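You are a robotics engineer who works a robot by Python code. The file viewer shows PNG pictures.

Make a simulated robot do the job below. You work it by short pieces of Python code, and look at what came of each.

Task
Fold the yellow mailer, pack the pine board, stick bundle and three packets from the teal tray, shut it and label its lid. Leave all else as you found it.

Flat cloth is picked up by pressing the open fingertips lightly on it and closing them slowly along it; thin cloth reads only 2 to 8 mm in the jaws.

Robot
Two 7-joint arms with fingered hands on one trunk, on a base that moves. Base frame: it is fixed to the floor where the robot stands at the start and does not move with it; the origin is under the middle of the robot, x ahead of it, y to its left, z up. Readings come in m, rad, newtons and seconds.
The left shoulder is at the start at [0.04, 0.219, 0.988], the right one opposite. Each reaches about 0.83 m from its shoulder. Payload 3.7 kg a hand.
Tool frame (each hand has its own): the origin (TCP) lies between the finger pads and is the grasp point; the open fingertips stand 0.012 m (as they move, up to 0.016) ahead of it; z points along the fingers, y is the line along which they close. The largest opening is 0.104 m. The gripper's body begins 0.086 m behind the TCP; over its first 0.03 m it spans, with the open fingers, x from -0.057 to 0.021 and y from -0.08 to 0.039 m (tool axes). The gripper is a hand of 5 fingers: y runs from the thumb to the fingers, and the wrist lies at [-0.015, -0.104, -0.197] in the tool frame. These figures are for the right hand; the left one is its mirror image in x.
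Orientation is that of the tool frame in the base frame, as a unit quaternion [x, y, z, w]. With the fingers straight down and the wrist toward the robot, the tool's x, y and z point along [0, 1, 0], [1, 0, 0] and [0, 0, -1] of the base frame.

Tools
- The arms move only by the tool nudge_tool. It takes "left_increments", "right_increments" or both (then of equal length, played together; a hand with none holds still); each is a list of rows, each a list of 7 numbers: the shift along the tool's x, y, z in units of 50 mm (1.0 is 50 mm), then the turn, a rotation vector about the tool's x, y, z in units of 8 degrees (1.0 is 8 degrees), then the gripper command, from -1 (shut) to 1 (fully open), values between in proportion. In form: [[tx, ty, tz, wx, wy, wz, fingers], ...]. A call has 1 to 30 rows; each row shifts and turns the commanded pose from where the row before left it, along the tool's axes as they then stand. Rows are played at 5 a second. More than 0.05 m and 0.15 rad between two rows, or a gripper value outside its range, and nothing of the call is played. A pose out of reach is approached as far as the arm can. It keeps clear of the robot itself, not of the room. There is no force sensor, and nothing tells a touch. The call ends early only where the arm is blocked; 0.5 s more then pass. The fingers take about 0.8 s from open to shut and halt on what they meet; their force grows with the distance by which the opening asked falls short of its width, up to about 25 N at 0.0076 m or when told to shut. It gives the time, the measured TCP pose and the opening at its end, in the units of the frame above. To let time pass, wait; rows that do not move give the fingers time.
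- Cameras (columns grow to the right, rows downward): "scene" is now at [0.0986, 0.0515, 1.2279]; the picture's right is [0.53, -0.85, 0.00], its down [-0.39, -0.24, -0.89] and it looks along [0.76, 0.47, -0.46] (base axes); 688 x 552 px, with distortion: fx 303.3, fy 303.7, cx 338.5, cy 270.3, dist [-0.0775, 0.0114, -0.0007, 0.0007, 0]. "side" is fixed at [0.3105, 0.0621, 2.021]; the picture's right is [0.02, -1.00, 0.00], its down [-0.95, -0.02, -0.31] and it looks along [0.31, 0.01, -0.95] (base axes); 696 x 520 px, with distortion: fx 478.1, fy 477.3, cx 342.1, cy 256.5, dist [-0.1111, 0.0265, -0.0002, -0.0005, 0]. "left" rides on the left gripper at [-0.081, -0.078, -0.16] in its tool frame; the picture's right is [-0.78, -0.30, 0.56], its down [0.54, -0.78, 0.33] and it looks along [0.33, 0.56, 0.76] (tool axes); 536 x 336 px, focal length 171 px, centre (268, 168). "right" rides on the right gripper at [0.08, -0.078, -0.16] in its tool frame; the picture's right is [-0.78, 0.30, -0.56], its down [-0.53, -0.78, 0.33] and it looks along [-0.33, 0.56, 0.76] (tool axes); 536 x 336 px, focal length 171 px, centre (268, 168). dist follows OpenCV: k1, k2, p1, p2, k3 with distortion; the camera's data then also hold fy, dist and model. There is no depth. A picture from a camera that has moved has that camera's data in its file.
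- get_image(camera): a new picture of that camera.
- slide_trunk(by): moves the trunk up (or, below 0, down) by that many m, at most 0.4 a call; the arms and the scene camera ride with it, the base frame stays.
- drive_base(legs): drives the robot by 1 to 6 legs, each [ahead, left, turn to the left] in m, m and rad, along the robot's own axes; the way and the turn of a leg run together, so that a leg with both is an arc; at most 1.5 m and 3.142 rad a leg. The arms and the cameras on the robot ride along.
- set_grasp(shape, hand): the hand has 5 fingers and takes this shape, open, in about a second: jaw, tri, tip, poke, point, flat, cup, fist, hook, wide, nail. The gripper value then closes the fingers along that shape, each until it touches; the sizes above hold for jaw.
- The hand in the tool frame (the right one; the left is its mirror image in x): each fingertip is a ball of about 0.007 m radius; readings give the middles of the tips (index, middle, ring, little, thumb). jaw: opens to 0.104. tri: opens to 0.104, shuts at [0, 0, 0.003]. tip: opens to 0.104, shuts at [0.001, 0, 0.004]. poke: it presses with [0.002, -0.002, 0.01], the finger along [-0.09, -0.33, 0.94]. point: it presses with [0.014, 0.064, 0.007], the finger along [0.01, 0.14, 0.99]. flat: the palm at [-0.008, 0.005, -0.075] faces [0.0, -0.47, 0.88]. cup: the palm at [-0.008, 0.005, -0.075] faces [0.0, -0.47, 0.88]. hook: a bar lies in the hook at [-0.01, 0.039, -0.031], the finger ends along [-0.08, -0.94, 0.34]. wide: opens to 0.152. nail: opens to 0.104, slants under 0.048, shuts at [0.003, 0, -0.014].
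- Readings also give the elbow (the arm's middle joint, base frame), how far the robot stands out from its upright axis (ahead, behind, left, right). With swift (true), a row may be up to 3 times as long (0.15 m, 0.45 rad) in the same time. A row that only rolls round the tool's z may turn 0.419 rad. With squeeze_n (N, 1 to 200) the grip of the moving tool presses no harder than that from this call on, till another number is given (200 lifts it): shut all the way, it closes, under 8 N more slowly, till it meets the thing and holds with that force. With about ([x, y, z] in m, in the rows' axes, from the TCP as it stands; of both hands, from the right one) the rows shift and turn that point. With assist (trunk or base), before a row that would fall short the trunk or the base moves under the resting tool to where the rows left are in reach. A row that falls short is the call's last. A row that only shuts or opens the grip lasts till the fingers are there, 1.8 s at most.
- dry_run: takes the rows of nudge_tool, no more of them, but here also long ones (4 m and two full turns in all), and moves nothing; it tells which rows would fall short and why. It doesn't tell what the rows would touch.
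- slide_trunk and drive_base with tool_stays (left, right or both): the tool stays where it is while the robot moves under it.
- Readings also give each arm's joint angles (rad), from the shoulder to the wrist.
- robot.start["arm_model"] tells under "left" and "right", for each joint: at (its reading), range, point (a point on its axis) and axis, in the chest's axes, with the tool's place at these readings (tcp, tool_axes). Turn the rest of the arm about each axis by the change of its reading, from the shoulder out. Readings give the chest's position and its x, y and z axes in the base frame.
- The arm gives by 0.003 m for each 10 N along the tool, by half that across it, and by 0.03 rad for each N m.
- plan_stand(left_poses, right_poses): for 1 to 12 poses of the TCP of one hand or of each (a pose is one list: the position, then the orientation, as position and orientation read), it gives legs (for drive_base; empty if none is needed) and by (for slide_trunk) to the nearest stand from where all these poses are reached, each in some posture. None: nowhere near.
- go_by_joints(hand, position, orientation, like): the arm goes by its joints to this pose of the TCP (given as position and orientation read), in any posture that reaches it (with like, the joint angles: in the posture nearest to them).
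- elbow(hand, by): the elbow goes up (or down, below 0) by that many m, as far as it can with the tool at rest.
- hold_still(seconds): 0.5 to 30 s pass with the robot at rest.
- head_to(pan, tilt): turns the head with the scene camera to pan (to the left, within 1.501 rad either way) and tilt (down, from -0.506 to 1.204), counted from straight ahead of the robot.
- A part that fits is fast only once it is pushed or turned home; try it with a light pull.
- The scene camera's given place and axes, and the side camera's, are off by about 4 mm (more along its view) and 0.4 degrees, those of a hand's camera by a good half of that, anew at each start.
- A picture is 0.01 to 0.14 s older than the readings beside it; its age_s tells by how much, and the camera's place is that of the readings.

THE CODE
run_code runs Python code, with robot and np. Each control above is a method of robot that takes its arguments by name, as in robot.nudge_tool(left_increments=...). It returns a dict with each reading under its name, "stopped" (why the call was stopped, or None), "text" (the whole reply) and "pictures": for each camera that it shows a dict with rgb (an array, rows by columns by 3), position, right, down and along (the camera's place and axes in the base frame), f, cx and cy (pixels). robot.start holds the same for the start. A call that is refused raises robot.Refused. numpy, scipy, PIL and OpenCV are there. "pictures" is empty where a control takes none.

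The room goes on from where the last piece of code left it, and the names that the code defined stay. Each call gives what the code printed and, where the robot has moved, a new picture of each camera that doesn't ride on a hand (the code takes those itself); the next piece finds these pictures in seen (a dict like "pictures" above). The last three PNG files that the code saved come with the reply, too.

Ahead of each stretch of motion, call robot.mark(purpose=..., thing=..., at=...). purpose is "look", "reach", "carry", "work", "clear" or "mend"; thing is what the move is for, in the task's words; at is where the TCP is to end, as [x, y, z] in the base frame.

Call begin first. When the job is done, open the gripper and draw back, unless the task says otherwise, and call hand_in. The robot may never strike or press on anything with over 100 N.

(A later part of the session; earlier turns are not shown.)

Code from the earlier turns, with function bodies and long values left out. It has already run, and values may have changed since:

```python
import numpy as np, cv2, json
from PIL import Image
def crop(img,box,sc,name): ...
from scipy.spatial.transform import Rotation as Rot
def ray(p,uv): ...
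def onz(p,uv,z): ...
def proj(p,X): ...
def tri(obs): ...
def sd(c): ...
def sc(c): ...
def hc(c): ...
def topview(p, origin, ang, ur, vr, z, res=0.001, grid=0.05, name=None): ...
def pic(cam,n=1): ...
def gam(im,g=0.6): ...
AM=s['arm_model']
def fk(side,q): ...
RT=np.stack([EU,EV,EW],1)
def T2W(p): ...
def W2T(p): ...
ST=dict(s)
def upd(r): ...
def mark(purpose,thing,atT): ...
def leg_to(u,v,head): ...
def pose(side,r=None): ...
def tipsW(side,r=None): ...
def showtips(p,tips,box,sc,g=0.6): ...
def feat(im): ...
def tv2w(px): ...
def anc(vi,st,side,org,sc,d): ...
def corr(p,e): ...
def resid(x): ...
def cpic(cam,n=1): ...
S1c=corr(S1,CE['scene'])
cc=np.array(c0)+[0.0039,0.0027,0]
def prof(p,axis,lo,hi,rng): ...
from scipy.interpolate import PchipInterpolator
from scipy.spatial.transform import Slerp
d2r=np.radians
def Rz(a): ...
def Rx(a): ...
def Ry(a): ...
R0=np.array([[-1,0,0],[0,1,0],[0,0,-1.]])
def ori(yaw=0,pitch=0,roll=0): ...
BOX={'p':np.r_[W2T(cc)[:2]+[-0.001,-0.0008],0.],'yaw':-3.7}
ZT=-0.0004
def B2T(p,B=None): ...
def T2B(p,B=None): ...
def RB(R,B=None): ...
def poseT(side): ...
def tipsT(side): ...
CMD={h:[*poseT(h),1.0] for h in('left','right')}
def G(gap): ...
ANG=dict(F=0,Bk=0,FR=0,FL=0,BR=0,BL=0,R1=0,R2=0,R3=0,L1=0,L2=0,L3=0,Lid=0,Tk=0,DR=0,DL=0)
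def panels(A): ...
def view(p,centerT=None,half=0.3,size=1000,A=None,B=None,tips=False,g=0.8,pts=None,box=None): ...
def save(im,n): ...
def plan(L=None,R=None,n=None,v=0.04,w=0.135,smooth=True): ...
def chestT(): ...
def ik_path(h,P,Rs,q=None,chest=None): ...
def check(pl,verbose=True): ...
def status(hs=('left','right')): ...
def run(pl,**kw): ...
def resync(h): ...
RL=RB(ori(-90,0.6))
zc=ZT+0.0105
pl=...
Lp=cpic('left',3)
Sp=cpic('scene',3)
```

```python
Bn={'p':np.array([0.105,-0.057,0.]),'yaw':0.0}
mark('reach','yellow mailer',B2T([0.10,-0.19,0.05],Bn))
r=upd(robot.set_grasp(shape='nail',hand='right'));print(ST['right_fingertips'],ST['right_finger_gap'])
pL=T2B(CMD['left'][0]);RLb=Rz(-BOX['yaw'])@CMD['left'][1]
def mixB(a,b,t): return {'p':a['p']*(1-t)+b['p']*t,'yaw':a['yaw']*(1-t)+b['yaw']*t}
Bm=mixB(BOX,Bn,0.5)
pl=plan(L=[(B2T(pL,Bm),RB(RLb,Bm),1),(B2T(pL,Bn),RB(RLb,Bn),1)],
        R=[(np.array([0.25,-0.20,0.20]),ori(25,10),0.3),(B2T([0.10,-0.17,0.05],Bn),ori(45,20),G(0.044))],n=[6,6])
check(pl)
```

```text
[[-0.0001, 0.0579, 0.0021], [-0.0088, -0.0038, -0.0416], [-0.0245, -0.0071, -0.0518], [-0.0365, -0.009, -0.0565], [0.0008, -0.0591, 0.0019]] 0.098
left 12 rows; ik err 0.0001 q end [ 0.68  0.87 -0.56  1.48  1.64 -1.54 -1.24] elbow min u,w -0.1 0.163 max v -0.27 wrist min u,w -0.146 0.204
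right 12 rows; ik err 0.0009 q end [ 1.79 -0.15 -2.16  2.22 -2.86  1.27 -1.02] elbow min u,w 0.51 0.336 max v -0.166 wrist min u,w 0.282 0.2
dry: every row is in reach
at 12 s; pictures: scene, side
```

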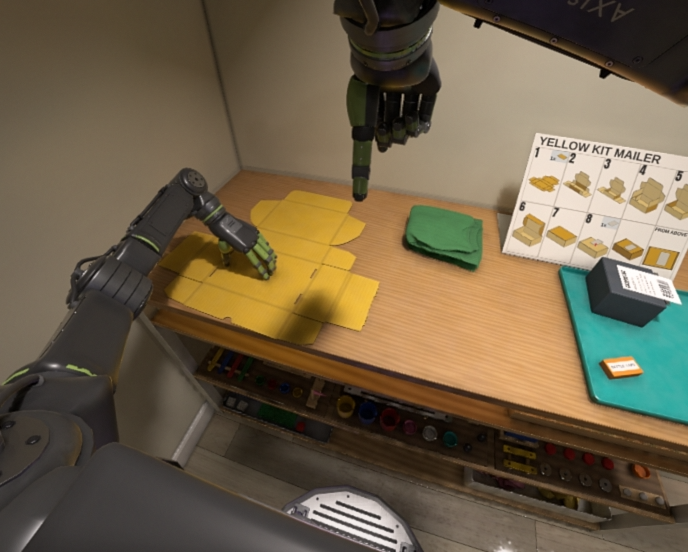

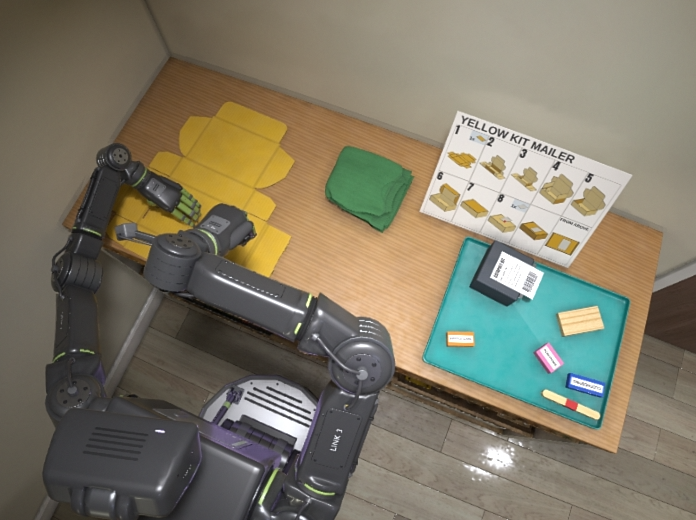

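```python
def ik_all(h,p,R,N=60,seed=0,chest=None):
    rng=np.random.default_rng(seed);rg=np.array(AM[h]['range']);out=[]
    for i in range(N):
        q=rg[:,0]+(rg[:,1]-rg[:,0])*rng.uniform(0.1,0.9,7)
        lg=ik_path(h,[p]*3,[R]*3,q,chest)[-1]
        if lg[1]<1e-3: out.append(lg)
    return out
def mg(h,q): rg=np.array(AM[h]['range']);return np.minimum(q-rg[:,0],rg[:,1]-q).min()
def show_ik(h,p,R,sgn=None,k=8,chest=None):
    o=ik_all(h,p,R,chest=chest)
    if sgn: o=[x for x in o if np.sign(x[0][5])==sgn]
    o.sort(key=lambda x:x[2][2])
    for x in o[::max(1,len(o)//k)]: print('  ',x[0].round(2),'m',round(mg(h,x[0]),2),'elbow',x[2].round(2))
for name,p,R in [('front',B2T([0.10,-0.14,-0.005],Bn),ori(45,20)),('front60',B2T([0.10,-0.14,-0.005],Bn),ori(60,20)),('ear',B2T([0.17,0.105,0.005],Bn),ori(90,10)),('flap',np.array([0.58,-0.03,0.005]),ori(90,10))]:
    print(name);show_ik('right',p,R,1)
```

```text
front
front60
ear
   [ 0.99 -0.16 -0.39  0.72 -2.14  1.39  1.93] m 0.24 elbow [ 0.52 -0.21  0.16]
   [ 0.98 -0.38  0.26  0.72 -2.76  1.55  1.73] m 0.02 elbow [ 0.46 -0.23  0.17]
   [ 0.98 -0.39  0.26  0.72 -2.76  1.55  1.73] m 0.02 elbow [ 0.46 -0.23  0.17]
   [ 1.03 -0.09 -0.61  0.72 -1.92  1.31  1.97] m 0.32 elbow [ 0.53 -0.2   0.17]
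   [ 0.99 -0.4   0.31  0.72 -2.81  1.55  1.72] m 0.0 elbow [ 0.45 -0.23  0.17]
   [ 0.99 -0.4   0.31  0.72 -2.81  1.55  1.72] m 0.0 elbow [ 0.45 -0.23  0.17]
   [ 0.99 -0.4   0.31  0.72 -2.81  1.55  1.72] m 0.0 elbow [ 0.45 -0.23  0.17]
   [ 1.34  0.07 -1.61  0.72 -0.89  0.94  1.9 ] m 0.47 elbow [ 0.57 -0.17  0.24]
   [ 1.37  0.07 -1.68  0.72 -0.81  0.92  1.88] m 0.47 elbow [ 0.57 -0.17  0.25]
   [ 1.38  0.06 -1.73  0.72 -0.75  0.91  1.86] m 0.46 elbow [ 0.57 -0.17  0.26]
   [ 1.41  0.06 -1.82  0.72 -0.65  0.89  1.83] m 0.46 elbow [ 0.57 -0.17  0.26]
   [ 1.57 -0.03 -2.32  0.72 -0.01  0.83  1.59] m 0.25 elbow [ 0.55 -0.17  0.3 ]
   [ 1.59 -0.05 -2.43  0.72  0.14  0.83  1.53] m 0.14 elbow [ 0.54 -0.17  0.31]
   [ 1.62 -0.1  -2.57  0.72  0.33  0.84  1.46] m 0.0 elbow [ 0.53 -0.17  0.32]
flap
   [ 0.64  0.24  0.16  1.31 -2.13  2.01  1.74] m 0.0 elbow [ 0.65 -0.28  0.08]
   [ 0.64  0.26  0.14  1.31 -2.11  2.    1.74] m 0.01 elbow [ 0.66 -0.28  0.08]
   [ 0.63  0.28  0.11  1.31 -2.07  1.97  1.76] m 0.04 elbow [ 0.66 -0.29  0.08]
   [ 0.63  0.32  0.06  1.31 -2.02  1.94  1.78] m 0.07 elbow [ 0.67 -0.29  0.09]
   [ 0.79  0.76 -0.68  1.31 -1.38  1.44  1.84] m 0.56 elbow [ 0.78 -0.3   0.16]
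   [ 1.39 -0.33  1.73  1.31  2.13  2.01  0.6 ] m 0.0 elbow [ 0.49 -0.18  0.26]
   [ 1.39  0.91 -1.74  1.31 -0.72  1.04  1.6 ] m 0.82 elbow [ 0.81 -0.28  0.28]
   [ 1.82  0.72 -2.54  1.31 -0.01  0.91  1.18] m 0.02 elbow [ 0.77 -0.24  0.36]
   [ 1.83  0.71 -2.56  1.31  0.01  0.91  1.16] m 0.0 elbow [ 0.77 -0.24  0.36]
   [ 1.82 -0.04  2.56  1.31  1.4   1.46  0.5 ] m 0.0 elbow [ 0.57 -0.17  0.38]
at 12 s; pictures: none, as the robot has not moved
```

```python
def swivel(h,p,R,chest=None,N=72):
    # analytic-ish: sample solutions in present wrist branch
    sg=1 if h=='right' else -1;rng=np.random.default_rng(1);out=[]
    for i in range(14):
        q=np.array([rng.uniform(0,1.8),rng.uniform(0,1.3),rng.uniform(-2,0.3),1.5,-sg*rng.uniform(0.5,2.4),sg*1.3,rng.uniform(-1.5,1.5)])
        lg=ik_path(h,[p]*2,[R]*2,q,chest)[-1]
        if lg[1]<1e-3 and np.sign(lg[0][5])==sg: out.append(lg)
    return out
def best(h,p,R,chest=None):
    o=swivel(h,p,R,chest)
    if not o: return None
    return max(o,key=lambda x:mg(h,x[0]))
def pb(h,p,R,lab='',chest=None):
    b=best(h,p,R,chest);print(lab,'none' if b is None else (b[0].round(2),round(mg(h,b[0]),2),b[2].round(2)))
for yaw in (0,20,45,60,75):
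    for pit in (-10,5,20):
        pb('right',B2T([0.09,-0.14,-0.005],Bn),ori(yaw,pit),(yaw,pit))
```

```text
(0, -10) (array([ 1.21, -0.19, -1.66,  1.68, -2.37,  1.73, -1.3 ]), np.float64(0.22), array([ 0.49, -0.19,  0.21]))
(0, 5) (array([ 1.35, -0.28, -1.89,  1.75, -2.46,  1.75, -1.04]), np.float64(0.12), array([ 0.47, -0.19,  0.25]))
(0, 20) (array([ 1.19, -0.32, -1.95,  1.76, -2.82,  1.97, -1.06]), np.float64(0.04), array([ 0.46, -0.21,  0.2 ]))
(20, -10) (array([ 1.26, -0.11, -1.69,  1.74, -2.36,  1.53, -1.6 ]), np.float64(0.29), array([ 0.52, -0.19,  0.22]))
(20, 5) (array([ 1.26, -0.12, -1.82,  1.88, -2.65,  1.59, -1.4 ]), np.float64(0.21), array([ 0.52, -0.19,  0.22]))
(20, 20) (array([ 1.35, -0.21, -2.06,  1.94, -2.86,  1.67, -1.12]), np.float64(0.0), array([ 0.49, -0.19,  0.24]))
(45, -10) (array([ 1.14, -0.03, -1.56,  1.76, -2.38,  1.41, -2.14]), np.float64(0.37), array([ 0.54, -0.19,  0.19]))
(45, 5) (array([ 1.19,  0.06, -1.73,  1.94, -2.68,  1.27, -1.89]), np.float64(0.18), array([ 0.57, -0.19,  0.2 ]))
(45, 20) none
(60, -10) (array([ 1.08, -0.  , -1.48,  1.74, -2.33,  1.35, -2.49]), np.float64(0.4), array([ 0.55, -0.2 ,  0.17]))
(60, 5) (array([ 1.29,  0.12, -1.78,  1.93, -2.54,  0.99, -2.1 ]), np.float64(0.32), array([ 0.59, -0.18,  0.23]))
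(60, 20) none
(75, -10) (array([ 1.5 , -0.03, -1.86,  1.7 , -1.94,  0.88, -2.57]), np.float64(0.37), array([ 0.55, -0.17,  0.29]))
(75, 5) (array([ 1.39,  0.14, -1.85,  1.86, -2.32,  0.73, -2.4 ]), np.float64(0.54), array([ 0.6 , -0.17,  0.25]))
(75, 20) (array([ 0.91,  0.31, -1.5 ,  1.94, -2.56,  0.71, -2.72]), np.float64(0.28), array([ 0.65, -0.24,  0.13]))
at 12 s; pictures: none, as the robot has not moved
```

```python
def swivel(h,p,R,chest=None):
    rng=np.random.default_rng(1);out=[]
    for i in range(14):
        q=np.array([rng.uniform(0,1.8),rng.uniform(0,1.3),rng.uniform(-2,0.3),1.5,rng.uniform(0.3,2.2),-1.3,rng.uniform(-1.5,1.5)])
        lg=ik_path(h,[p]*2,[R]*2,q,chest)[-1]
        if lg[1]<1e-3 and lg[0][5]<0: out.append(lg)
    return out
for yaw,pit in ((20,20),(45,20),(60,20)):
    pb('right',B2T([0.09,-0.14,-0.005],Bn),ori(yaw,pit),(yaw,pit))
pb('right',B2T([0.17,0.105,0.005],Bn),ori(90,10),'ear')
pb('right',np.array([0.58,-0.03,0.005]),ori(90,10),'flap')
ph=np.array([0.29,-0.17,0.16]);Rh=ori(40,12)
for x in sorted(swivel('right',ph,Rh),key=lambda x:x[2][2]): print(x[0].round(2),x[2].round(2))
```

```text
(20, 20) (array([ 0.54, -0.04, -1.48,  1.94, -0.38, -1.62,  1.13]), np.float64(0.36), array([ 0.54, -0.32,  0.05]))
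(45, 20) (array([ 0.44,  0.12, -1.26,  2.04, -0.09, -1.21,  0.64]), np.float64(0.47), array([ 0.59, -0.34,  0.03]))
(60, 20) (array([ 0.38,  0.14, -1.08,  2.02,  0.24, -1.07,  0.21]), np.float64(0.49), array([ 0.6 , -0.36,  0.03]))
ear (array([ 1.24,  0.06, -1.33,  0.72,  1.94, -1.04, -1.18]), np.float64(0.46), array([ 0.57, -0.18,  0.22]))
flap (array([ 1.02,  0.88, -1.13,  1.31,  2.05, -1.24, -1.37]), np.float64(0.77), array([ 0.81, -0.29,  0.21]))
[ 0.63 -0.1  -0.75  2.33  0.25 -1.97  0.36] [ 0.53 -0.29  0.07]
[ 0.78  0.06 -0.86  2.33  0.42 -1.89  0.59] [ 0.58 -0.25  0.1 ]
[ 0.8   0.07 -0.87  2.33  0.43 -1.88  0.62] [ 0.58 -0.25  0.11]
[ 1.07  0.25 -1.09  2.33  0.62 -1.71  0.92] [ 0.63 -0.2   0.18]
[ 1.08  0.25 -1.1   2.33  0.62 -1.7   0.93] [ 0.64 -0.2   0.18]
[ 1.13  0.28 -1.14  2.33  0.65 -1.66  0.98] [ 0.64 -0.2   0.19]
[ 1.16  0.29 -1.17  2.33  0.66 -1.64  1.01] [ 0.65 -0.2   0.2 ]
[ 1.19  0.3  -1.19  2.33  0.67 -1.62  1.03] [ 0.65 -0.19  0.21]
[ 1.39  0.36 -1.36  2.33  0.74 -1.48  1.2 ] [ 0.67 -0.18  0.27]
[ 1.44  0.37 -1.4   2.33  0.76 -1.45  1.23] [ 0.67 -0.18  0.28]
[ 1.66  0.38 -1.6   2.33  0.8  -1.29  1.39] [ 0.67 -0.18  0.35]
[ 2.03  0.32 -1.91  2.33  0.81 -1.02  1.67] [ 0.66 -0.2   0.45]
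[ 2.71 -0.17 -2.44  2.33  0.24 -0.5   2.82] [ 0.51 -0.34  0.59]
at 12 s; pictures: none, as the robot has not moved
```

```python
ph=np.array([0.31,-0.15,0.18]);Rh=ori(40,12)
qt=ik_path('right',[ph]*2,[Rh]*2,[1.25,0.35,-1.2,2.3,0.7,-1.6,1.05])[-1][0];print(qt.round(2))
q0=np.array(ST['right_joint angles']);cp,cR=chestT()
for t in np.linspace(0,1,7):
    tp,Rr,pp,_=fk('right',q0+(qt-q0)*t);print((cR@tp+cp).round(2),(cR@pp[5]+cp).round(2))
def gbj(h,p,R,like=None):
    kw=dict(hand=h,position=[float(x) for x in T2W(p)],orientation=[float(x) for x in Rot.from_matrix(RT@R).as_quat()])
    if like is not None: kw['like']=[float(x) for x in like]
    r=upd(robot.go_by_joints(**kw));CMD[h][0]=np.array(p,float);CMD[h][1]=R;print(r['stopped']);status();return r
try:
    r=gbj('right',ph,Rh,qt)
except robot.Refused as e: print('refused',e)
```

```text
[ 1.26  0.39 -1.15  2.31  0.79 -1.56  0.99]
[ 0.27 -0.11  0.38] [ 0.28 -0.21  0.57]
[ 0.16 -0.22  0.36] [ 0.3  -0.2   0.53]
[ 0.12 -0.28  0.45] [ 0.32 -0.2   0.49]
[ 0.13 -0.23  0.52] [ 0.34 -0.2   0.45]
[ 0.17 -0.13  0.48] [ 0.37 -0.21  0.41]
[ 0.22 -0.09  0.33] [ 0.39 -0.23  0.38]
[ 0.31 -0.15  0.18] [ 0.41 -0.25  0.35]
None
left T [-0.041  -0.0069  0.0134] err mm [-0.3  0.9  5.8] deg [ 0.5 -0.8  0. ] gap 0.0935 q [1.04, 0.745, -0.656, 0.731, 1.581, -1.763, -1.768] elbow [-0.07 -0.27  0.21]
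right T [ 0.3103 -0.1492  0.1798] err mm [ 0.3  0.8 -0.2] deg [-0.2 -0.3 -0. ] gap 0.0979 q [1.255, 0.391, -1.134, 2.306, 0.796, -1.56, 0.983] elbow [ 0.68 -0.2   0.23]
at 20 s; pictures: scene, side
```

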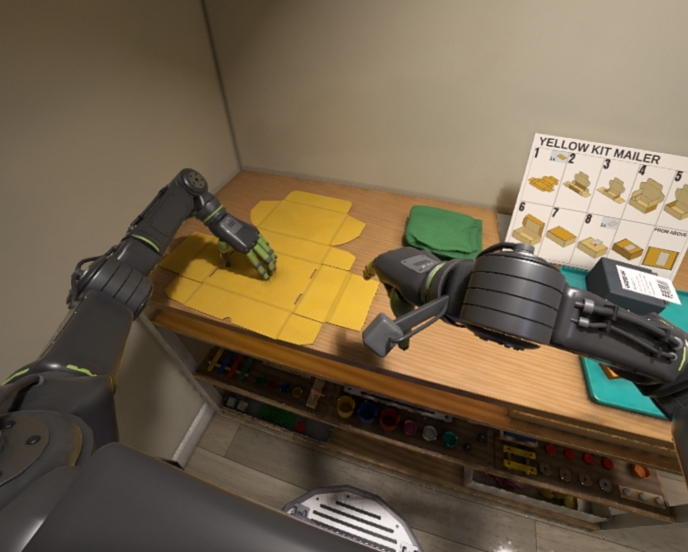

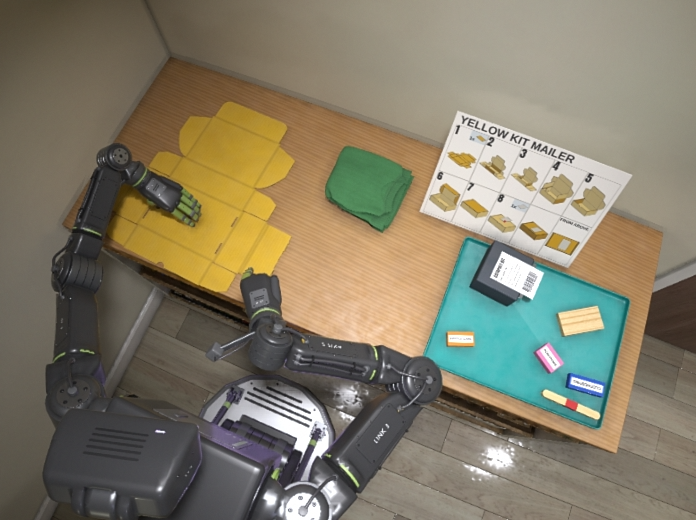

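```python
print(ST['left_fingertips']);print(T2B(tipsT('left')).round(4));print(ST['chest position'],ST['chest axes'])
Lp=cpic('left',2)
save(view(Lp,box=(0,0,536,336),A=ANG,tips=True,size=1200),'a.png')
```

```text
[[-0.0064, 0.0582, 0.0035], [0.0105, 0.0593, 0.0043], [0.0284, 0.06, 0.0004], [0.0426, 0.0564, -0.0188], [-0.0004, -0.057, 0.001]]
[[ 0.0229 -0.0174  0.0113]
 [ 0.024  -0.0005  0.0107]
 [ 0.0246  0.0173  0.0147]
 [ 0.0205  0.0313  0.034 ]
 [-0.0924 -0.0115  0.011 ]]
[0.1862, 0.3446, 1.1579] [[0.9309, -0.3653, -0.0011], [0.3653, 0.9309, -0.0008], [0.0014, 0.0003, 1.0]]
at 22 s; pictures: a.png
```

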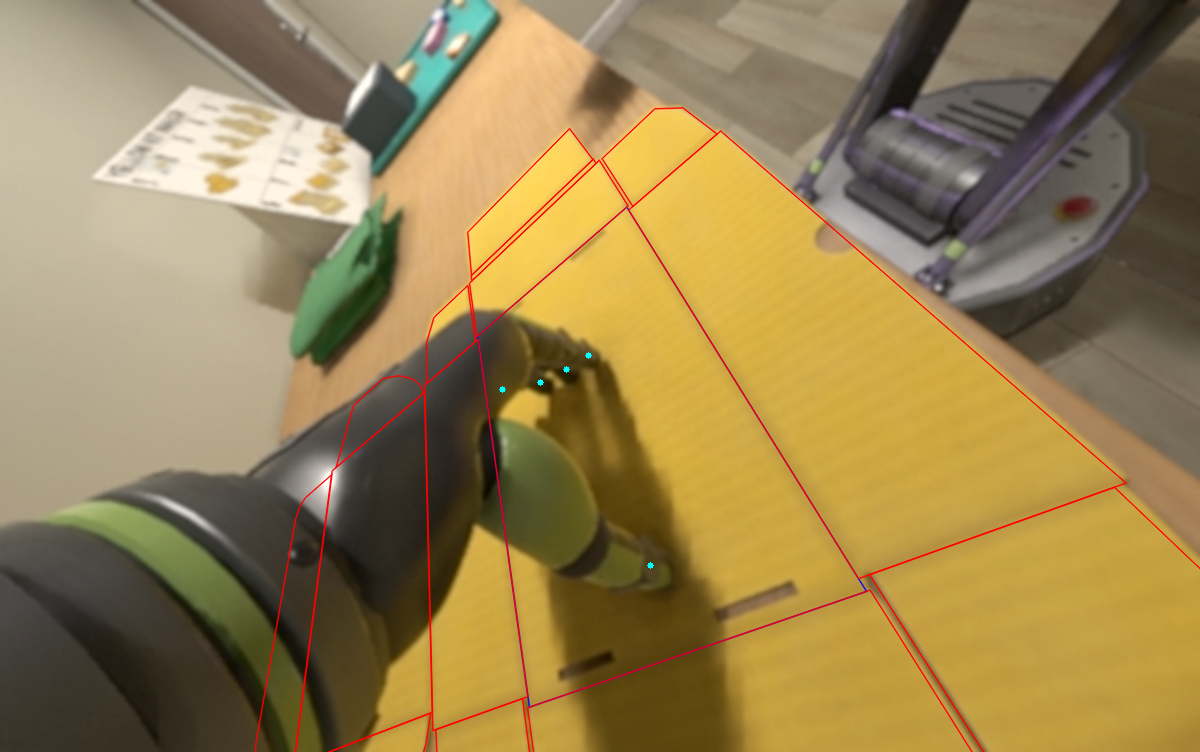

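```python
r=upd(robot.hold_still(seconds=0.5));status();print(ST['left_fingertips']);print(T2B(tipsT('left')).round(4));print(ST['clock'])
Sp=cpic('scene',2);Rp=cpic('right',2)
save(view(Sp,centerT=B2T([-0.03,0,0.03]),half=0.13,tips=True),'b.png')
save(view(Rp,box=(0,0,536,336),A=ANG,tips=True,size=1200),'a.png')
```

```text
left T [-0.0413 -0.0066  0.0127] err mm [-0.7  1.2  5.1] deg [ 0.6 -0.7  0. ] gap 0.0949 q [1.04, 0.747, -0.656, 0.731, 1.581, -1.763, -1.768] elbow [-0.07 -0.27  0.21]
right T [ 0.3103 -0.1491  0.1797] err mm [ 0.3  0.9 -0.3] deg [-0.2 -0.3 -0. ] gap 0.0979 q [1.255, 0.391, -1.134, 2.306, 0.794, -1.559, 0.983] elbow [ 0.68 -0.19  0.23]
[[-0.0064, 0.0582, 0.0035], [0.0105, 0.0593, 0.0043], [0.0284, 0.06, 0.0004], [0.0426, 0.0564, -0.0188], [-0.0009, -0.056, 0.0025]]
[[ 0.0225 -0.0172  0.0104]
 [ 0.0236 -0.0003  0.0098]
 [ 0.0242  0.0176  0.0139]
 [ 0.0202  0.0316  0.0332]
 [-0.0917 -0.0117  0.009 ]]
24.3
at 25 s; pictures: scene, side, b.png, a.png
```

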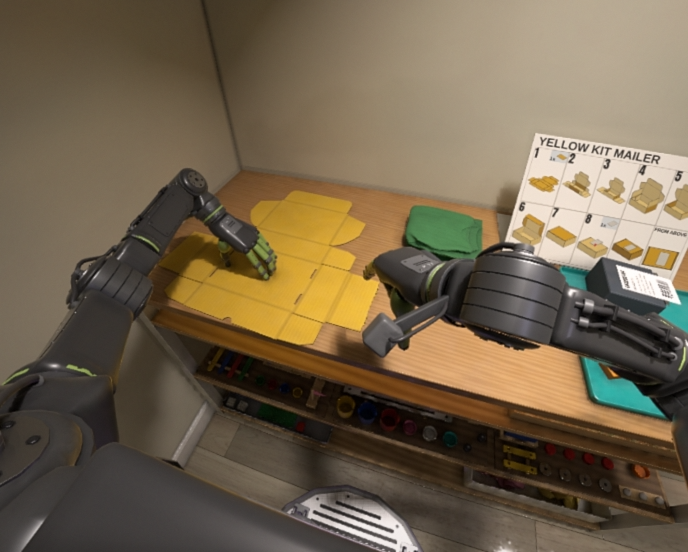

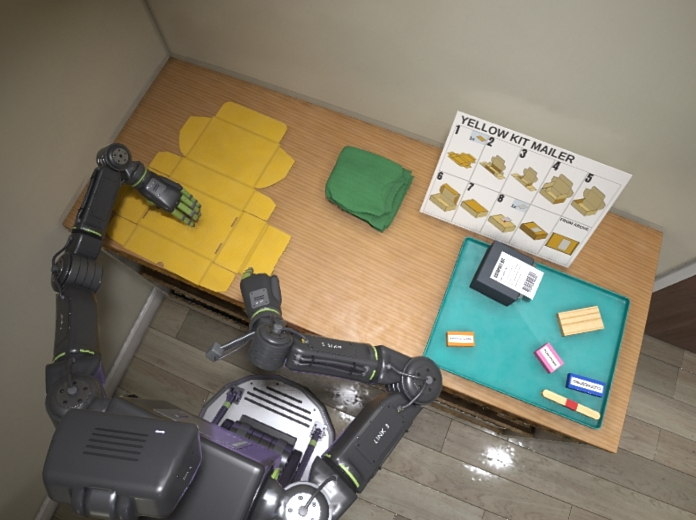

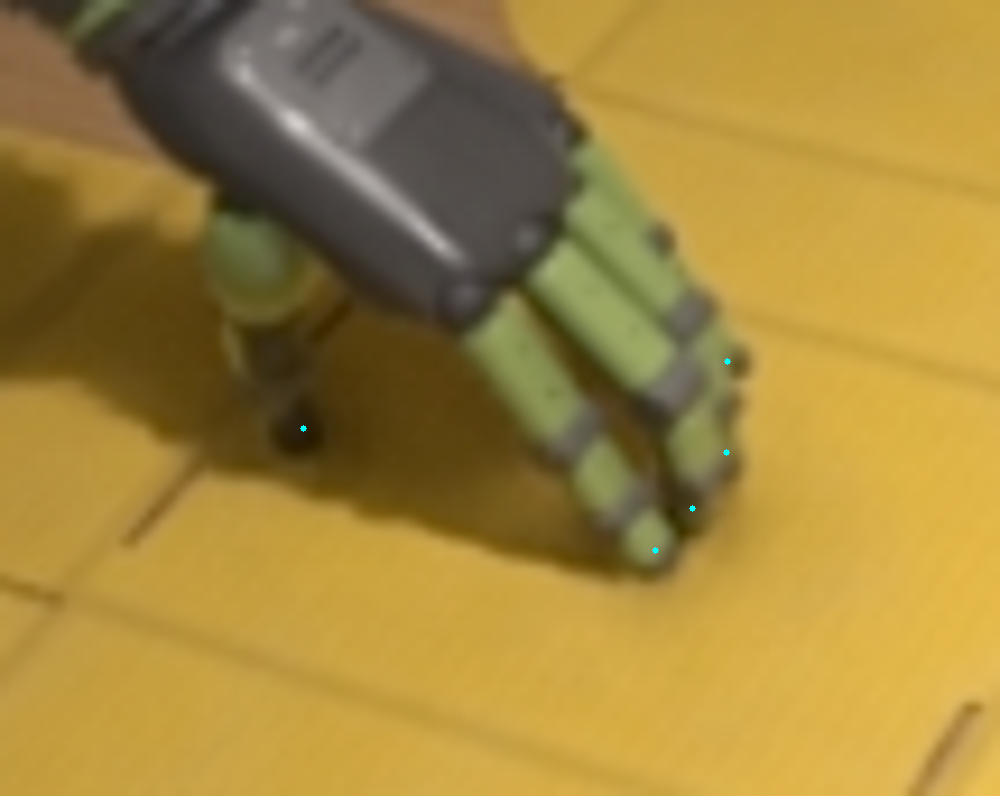

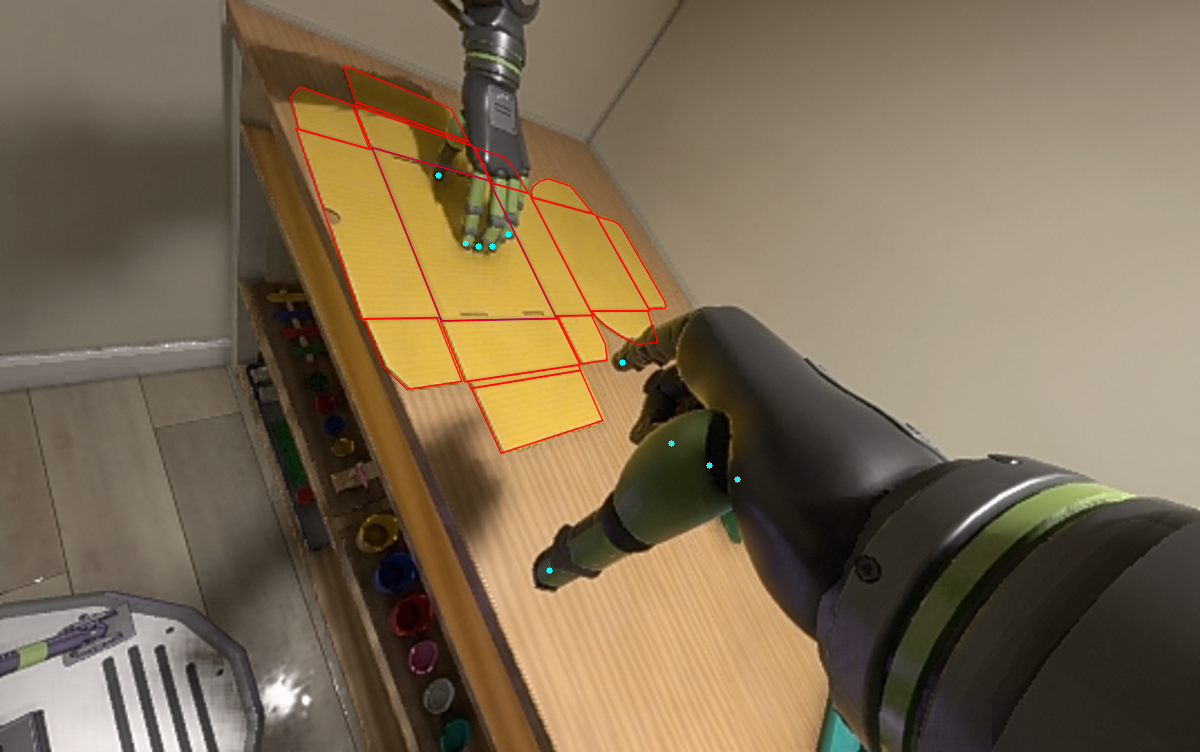

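```python
ZT=0.0012
pL=T2B(CMD['left'][0])+[0,0,-0.0005];RLb=ori(-90,-1.9)
pl=plan(L=[(B2T(pL),RB(RLb),1),(B2T(pL,Bm),RB(RLb,Bm),1),(B2T(pL,Bn),RB(RLb,Bn),1)],
        R=[(np.array([0.30,-0.16,0.165]),ori(41,13),0.8),(np.array([0.25,-0.205,0.10]),ori(44,17),0.3),(B2T([0.09,-0.165,0.045],Bn),ori(45,20),G(0.044))],n=[2,4,4])
if check(pl):
    mark('carry','yellow mailer',pl['left']['P'][-1]);run(pl);BOX.update(Bn)
    print(ST['left_fingertips']);print(ST['right_fingertips']);print(T2B(tipsT('left')).round(4));print(T2B(tipsT('right')).round(4))
    Lp=cpic('left',2);Sp=cpic('scene',2);Rp=cpic('right',2)
    save(view(Lp,box=(0,0,536,336),A=ANG,tips=True,size=1200),'a.png')
    save(view(Rp,box=(0,0,536,336),A=ANG,tips=True,size=1200),'b.png')
    save(view(Sp,half=0.33,A=ANG,tips=True),'c.png')
```

```text
left 10 rows; ik err 0.0002 q end [ 0.7   0.87 -0.58  1.5   1.61 -1.55 -1.22] elbow min u,w -0.098 0.166 max v -0.269 wrist min u,w -0.146 0.204
right 10 rows; ik err 0.0002 q end [ 0.95  0.11 -1.61  2.17  0.07 -1.42  1.16] elbow min u,w 0.591 0.132 max v -0.194 wrist min u,w 0.323 0.195
dry: every row is in reach
TEXT: ["left joints allow a turn about the tool's z of: [2.094, -2.443]", "right joints allow a turn about the tool's z of: [0.873, -1.222]"]
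left T [ 0.0705 -0.0657  0.0125] err mm [0.5 3.3 5.4] deg [ 0.3 -1.3  0.1] gap 0.0982 q [0.735, 0.888, -0.627, 1.499, 1.655, -1.52, -1.215] elbow [-0.1  -0.33  0.17]
right T [ 0.1943 -0.2207  0.0459] err mm [-0.7  1.3  0.9] deg [-0.  -0.   0.2] gap 0.0432 q [0.958, 0.12, -1.597, 2.18, 0.087, -1.419, 1.154] elbow [ 0.59 -0.23  0.14]
[[-0.0047, 0.0573, 0.003], [0.0108, 0.0633, 0.0029], [0.0284, 0.06, 0.0004], [0.0426, 0.0564, -0.0188], [0.0, -0.0601, 0.0017]]
[[0.0007, 0.0285, -0.0128], [-0.01, -0.0037, -0.047], [-0.0256, -0.0075, -0.0544], [-0.0362, -0.0077, -0.0618], [0.0016, -0.0294, -0.0144]]
[[ 0.0228 -0.0133  0.0088]
 [ 0.0287  0.0023  0.0089]
 [ 0.0254  0.0198  0.0116]
 [ 0.022   0.0339  0.0309]
 [-0.0946 -0.0089  0.0115]]
[[ 0.0729 -0.1484  0.0677]
 [ 0.1102 -0.1704  0.0888]
 [ 0.1256 -0.1636  0.0945]
 [ 0.1349 -0.158   0.1014]
 [ 0.1113 -0.1878  0.0494]]
at 29 s; pictures: scene, side, a.png, b.png, c.png
```

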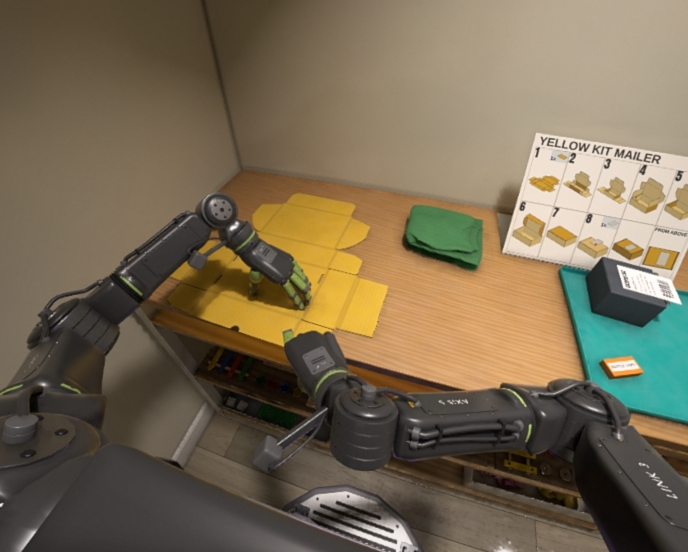

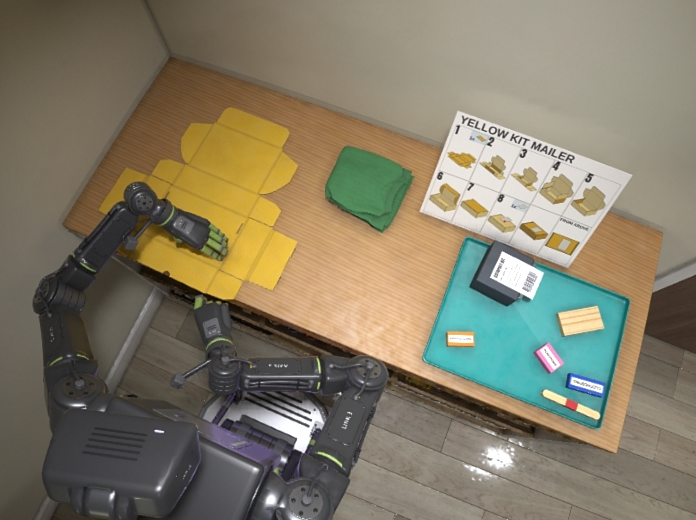

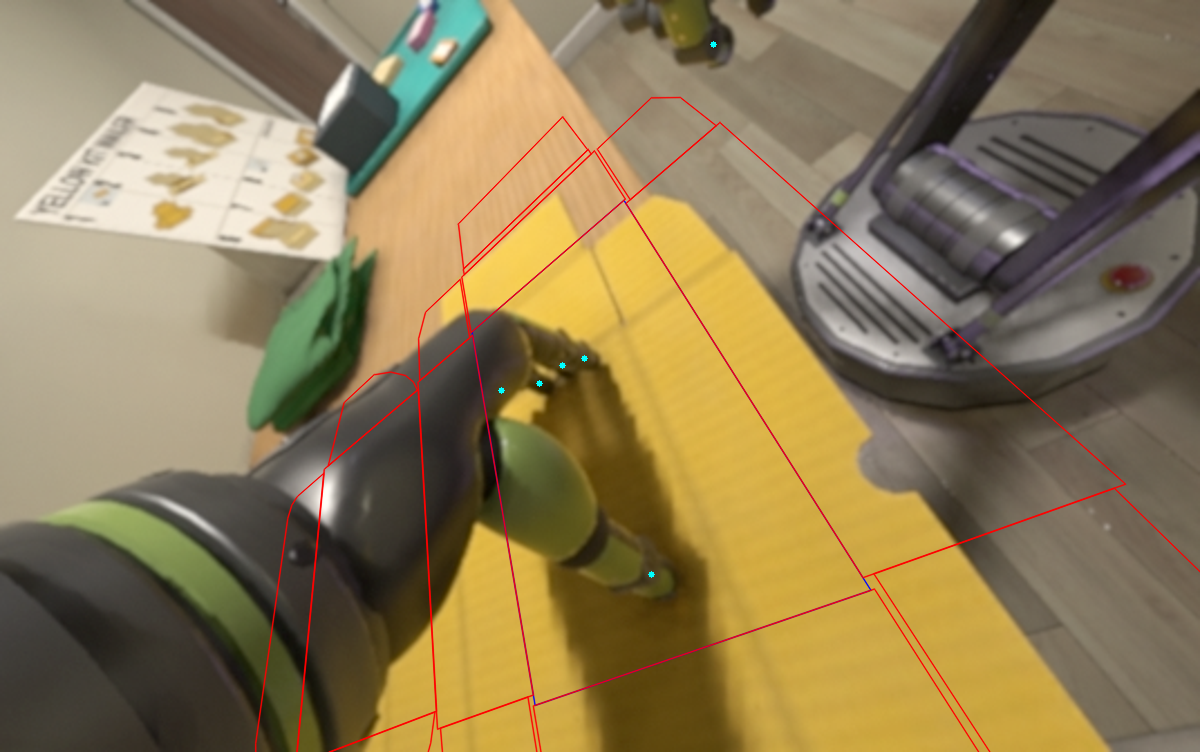

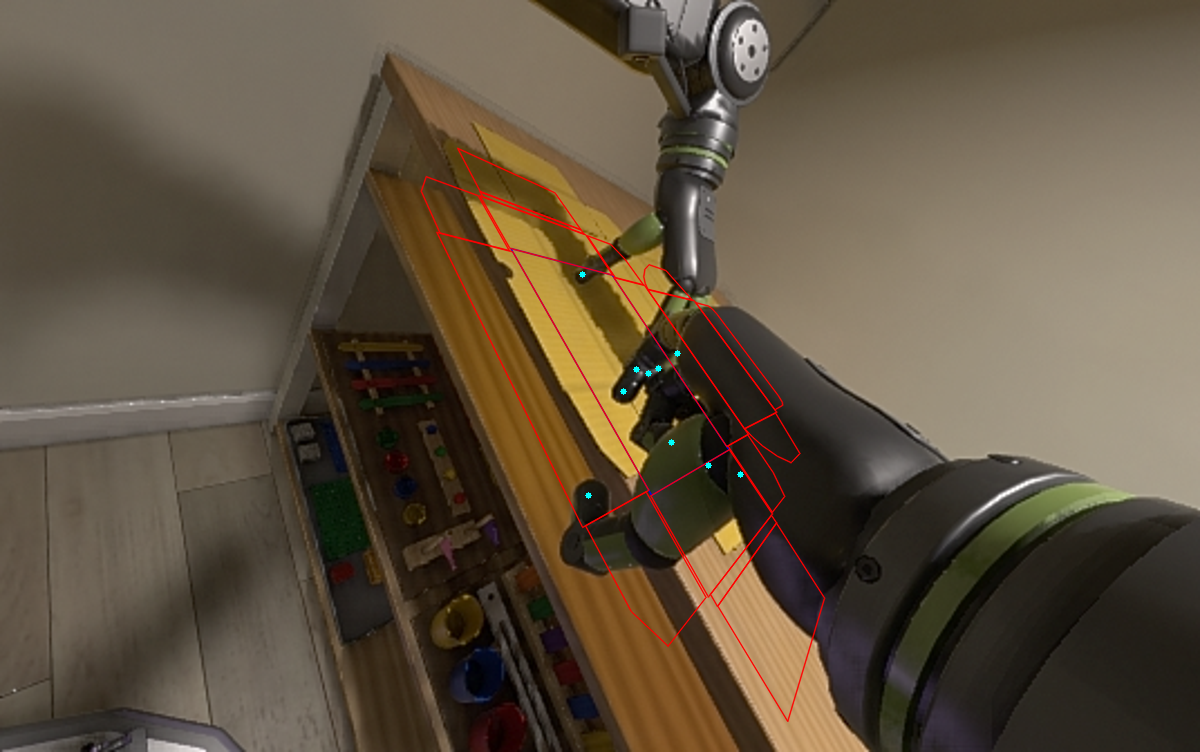

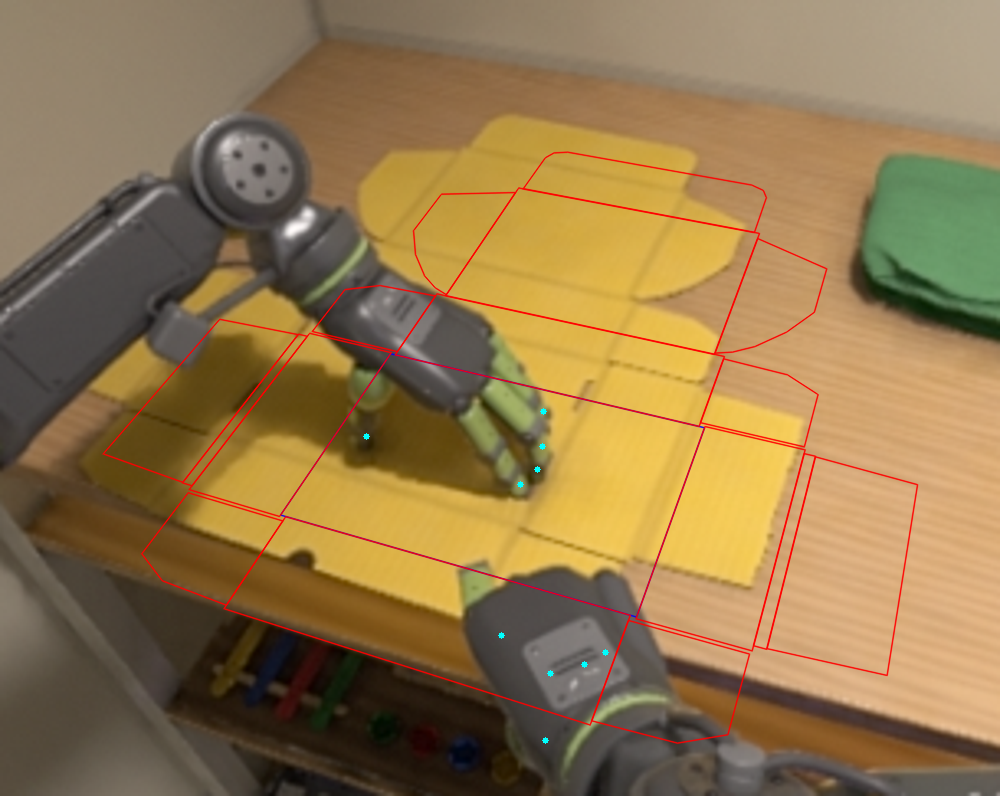

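```python
from scipy.optimize import minimize
def ymask(p):
    f=cv2.GaussianBlur(p['rgb'].astype('f4'),(0,0),0.6)+2;r,g,b=f[...,0],f[...,1],f[...,2]
    yel=np.clip((np.log(g/b)-0.72)/0.3,0,1)*np.clip((np.log(r/g)-0.0)/0.06,0,1)*np.clip((0.42-np.log(r/g))/0.08,0,1)
    bg=(1-yel)*np.clip((np.log(r/g)-0.07)/0.05,0,1)*np.clip((r-60)/20,0,1)*np.clip((0.72-np.log(g/b))/0.15,0,1)
    return yel,bg
def sil(p,A,B,ss=2):
    H,W=p['rgb'].shape[:2];m=np.zeros((H*ss,W*ss),'u1')
    for n,P in panels(A).items():
        X=T2W(B2T(P+[0,0,ZT],B))
        Y=np.concatenate([np.linspace(X[i],X[(i+1)%len(X)],3,endpoint=False) for i in range(len(X))])
        if ((Y-p['position'])@p['along']).min()<0.02: continue
        cv2.fillPoly(m,[(np.clip(proj(p,Y)*ss-0.5,-3000,3000)*16).astype('i4')],255,cv2.LINE_AA,4)
    m=cv2.erode(m,np.ones((2,2),'u1')) if False else m
    return cv2.resize(m,(W,H),interpolation=cv2.INTER_AREA)/255.
def fit(ps_,names,A=None,B=None,step=None):
    A=dict(A or ANG);B=dict(B or BOX);Ms=[ymask(p) for p in ps_]
    def unpack(x):
        A2=dict(A);B2={'p':B['p'].copy(),'yaw':B['yaw']}
        for n,v in zip(names,x):
            if n=='u':B2['p'][0]+=v*0.002
            elif n=='v':B2['p'][1]+=v*0.002
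            elif n=='yaw':B2['yaw']+=v*0.5
            else:A2[n]+=v*2
        return A2,B2
    def cost(x):
        A2,B2=unpack(x);return sum(((bg-yel)*sil(p,A2,B2)).sum() for p,(yel,bg) in zip(ps_,Ms))
    x=np.zeros(len(names))
    for st in (step or (5,1)):
        o=minimize(cost,x,method='Nelder-Mead',options=dict(initial_simplex=np.r_[[x],x+st*np.eye(len(x))],xatol=0.1,fatol=1,maxfev=120*len(x)));x=o.x
    A2,B2=unpack(x);print('fit',B2['p'].round(4),round(B2['yaw'],2),{n:round(A2[n],1) for n in names if n in A2});return A2,B2
Dp=cpic('side',2)
A2,B2=fit([Sp,Dp],['u','v','yaw'],B={'p':np.array([0.02,-0.012,0]),'yaw':-3.})
BOX.update(B2)
y,b=ymask(Sp);y2,b2=ymask(Dp);save(np.concatenate([(np.stack([y,y,b],-1)*255).astype('u1')[:520],(np.stack([y2,y2,b2],-1)*255).astype('u1')],1),'a.png')
save(view(Sp,half=0.33,A=ANG,tips=True),'c.png');save(view(Lp,box=(0,0,536,336),A=ANG,tips=True,size=1200),'b.png')
print(T2B(tipsT('left')).round(4))
```

```text
fit [ 0.0181 -0.0162  0.    ] -2.03 {}
[[ 0.1115 -0.0501  0.0088]
 [ 0.1169 -0.0344  0.0089]
 [ 0.1129 -0.017   0.0116]
 [ 0.109  -0.003   0.0309]
 [-0.006  -0.0499  0.0115]]
at 29 s; pictures: a.png, c.png, b.png
```

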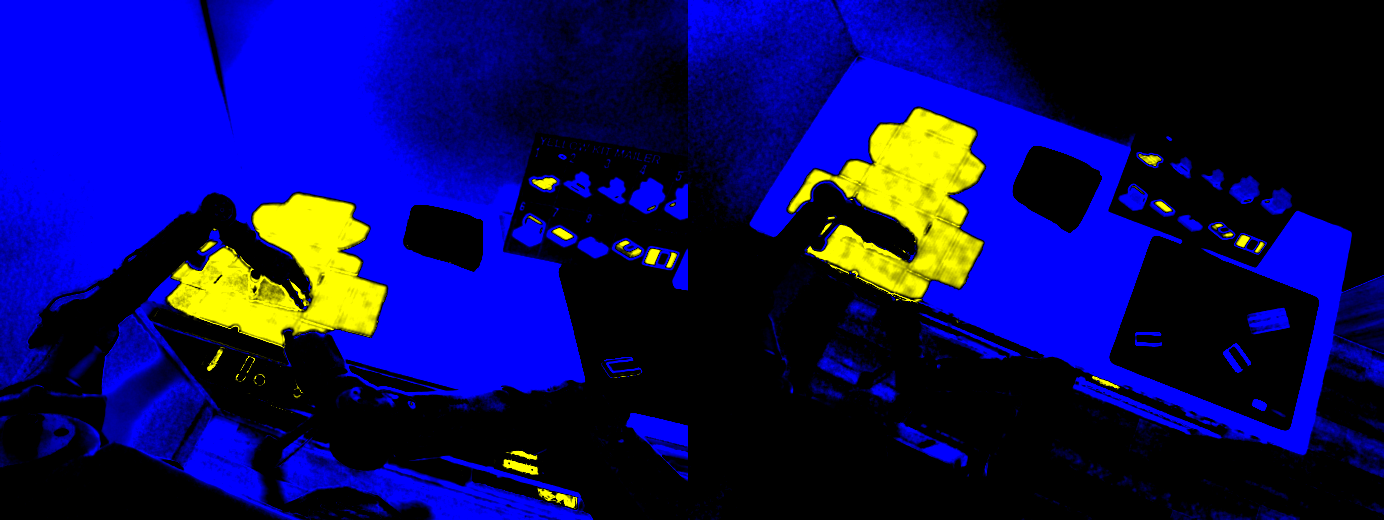

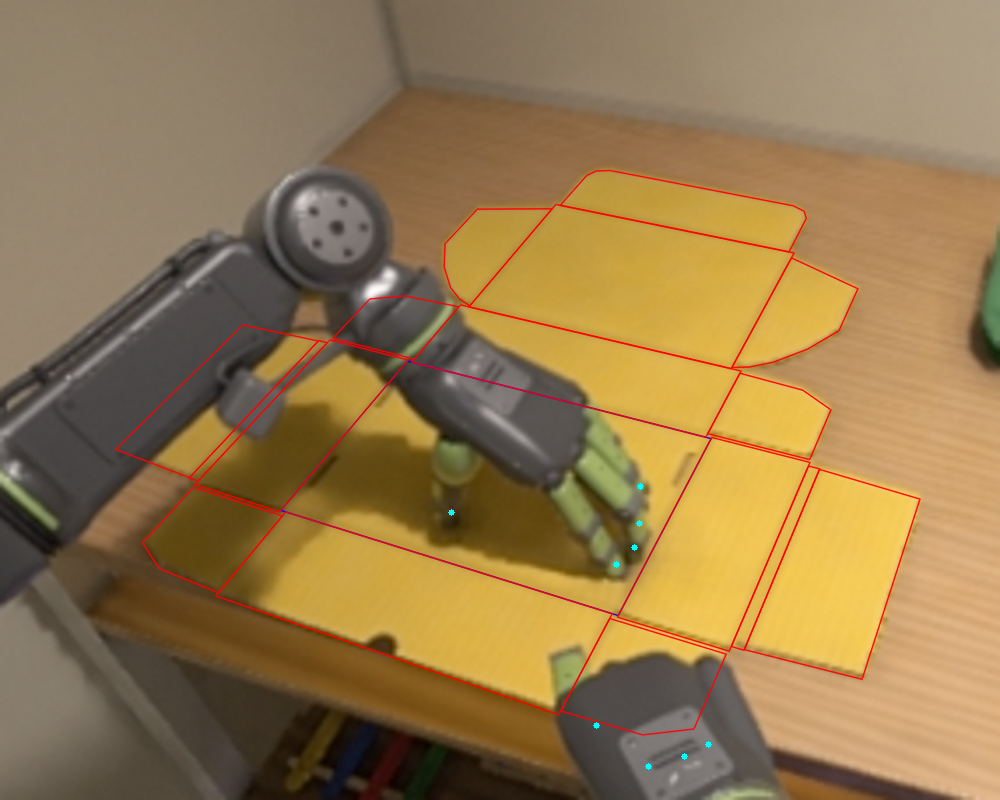

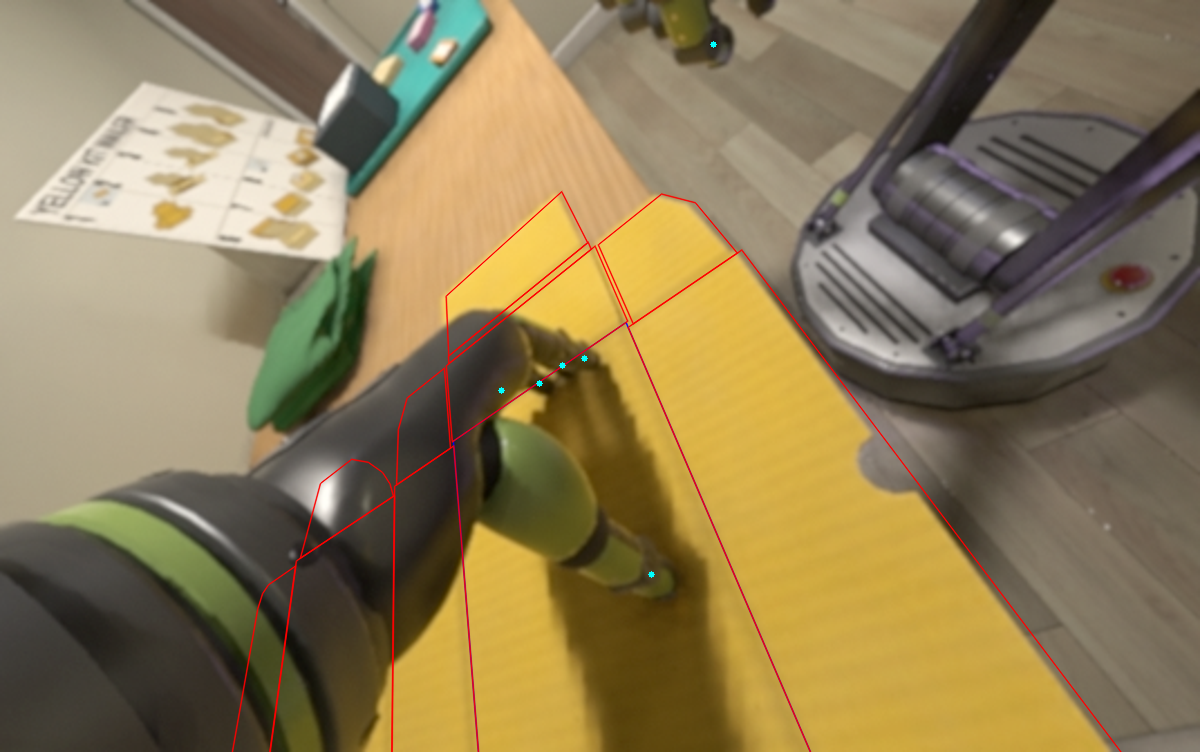

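```python
pl=plan(L=[(CMD['left'][0]+[-0.01,0.005,0.018],RB(ori(-90,-1)),1),(B2T([-0.02,-0.008,0.022]),RB(ori(-90,0)),1)],n=[1,2])
mark('mend','yellow mailer',B2T([-0.02,-0.008,0.0]));run(pl)
r=upd(robot.set_grasp(shape='wide',hand='left'));print(ST['left_fingertips'],ST['left_finger_gap']);status();print(T2B(tipsT('left')).round(4))
Sp=cpic('scene',2);Rp=cpic('right',2)
save(view(Sp,centerT=B2T([-0.02,0,0.04]),half=0.15,tips=True),'a.png')
save(view(Rp,box=(180,0,380,200),tips=True,size=900),'b.png')
```

```text
TEXT: ["left joints allow a turn about the tool's z of: [1.571, -4.189]"]
left T [-0.003  -0.0237  0.0209] err mm [-0.9 -0.2 -1.1] deg [-0.1  0.1 -0. ] gap 0.0952 q [0.92, 0.822, -0.637, 1.072, 1.642, -1.696, -1.517] elbow [-0.09 -0.3   0.19]
[[-0.0047, 0.0818, -0.0125], [0.0112, 0.082, -0.0127], [0.0278, 0.0802, -0.0134], [0.0451, 0.0761, -0.037], [0.0005, -0.0834, -0.0137]] 0.151
left T [-0.003  -0.0237  0.0208] err mm [-0.9 -0.2 -1.2] deg [-0.1  0.1  0.1] gap 0.151 q [0.92, 0.822, -0.637, 1.072, 1.642, -1.696, -1.517] elbow [-0.09 -0.3   0.19]
right T [ 0.1945 -0.2202  0.0457] err mm [-0.5  1.8  0.7] deg [-0.1 -0.   0.3] gap 0.0429 q [0.956, 0.122, -1.597, 2.182, 0.086, -1.417, 1.154] elbow [ 0.59 -0.22  0.14]
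[[ 0.0609 -0.0128  0.0332]
 [ 0.0611  0.0031  0.0333]
 [ 0.0593  0.0197  0.034 ]
 [ 0.0552  0.037   0.0576]
 [-0.1043 -0.0079  0.0346]]
at 32 s; pictures: scene, side, a.png, b.png
```

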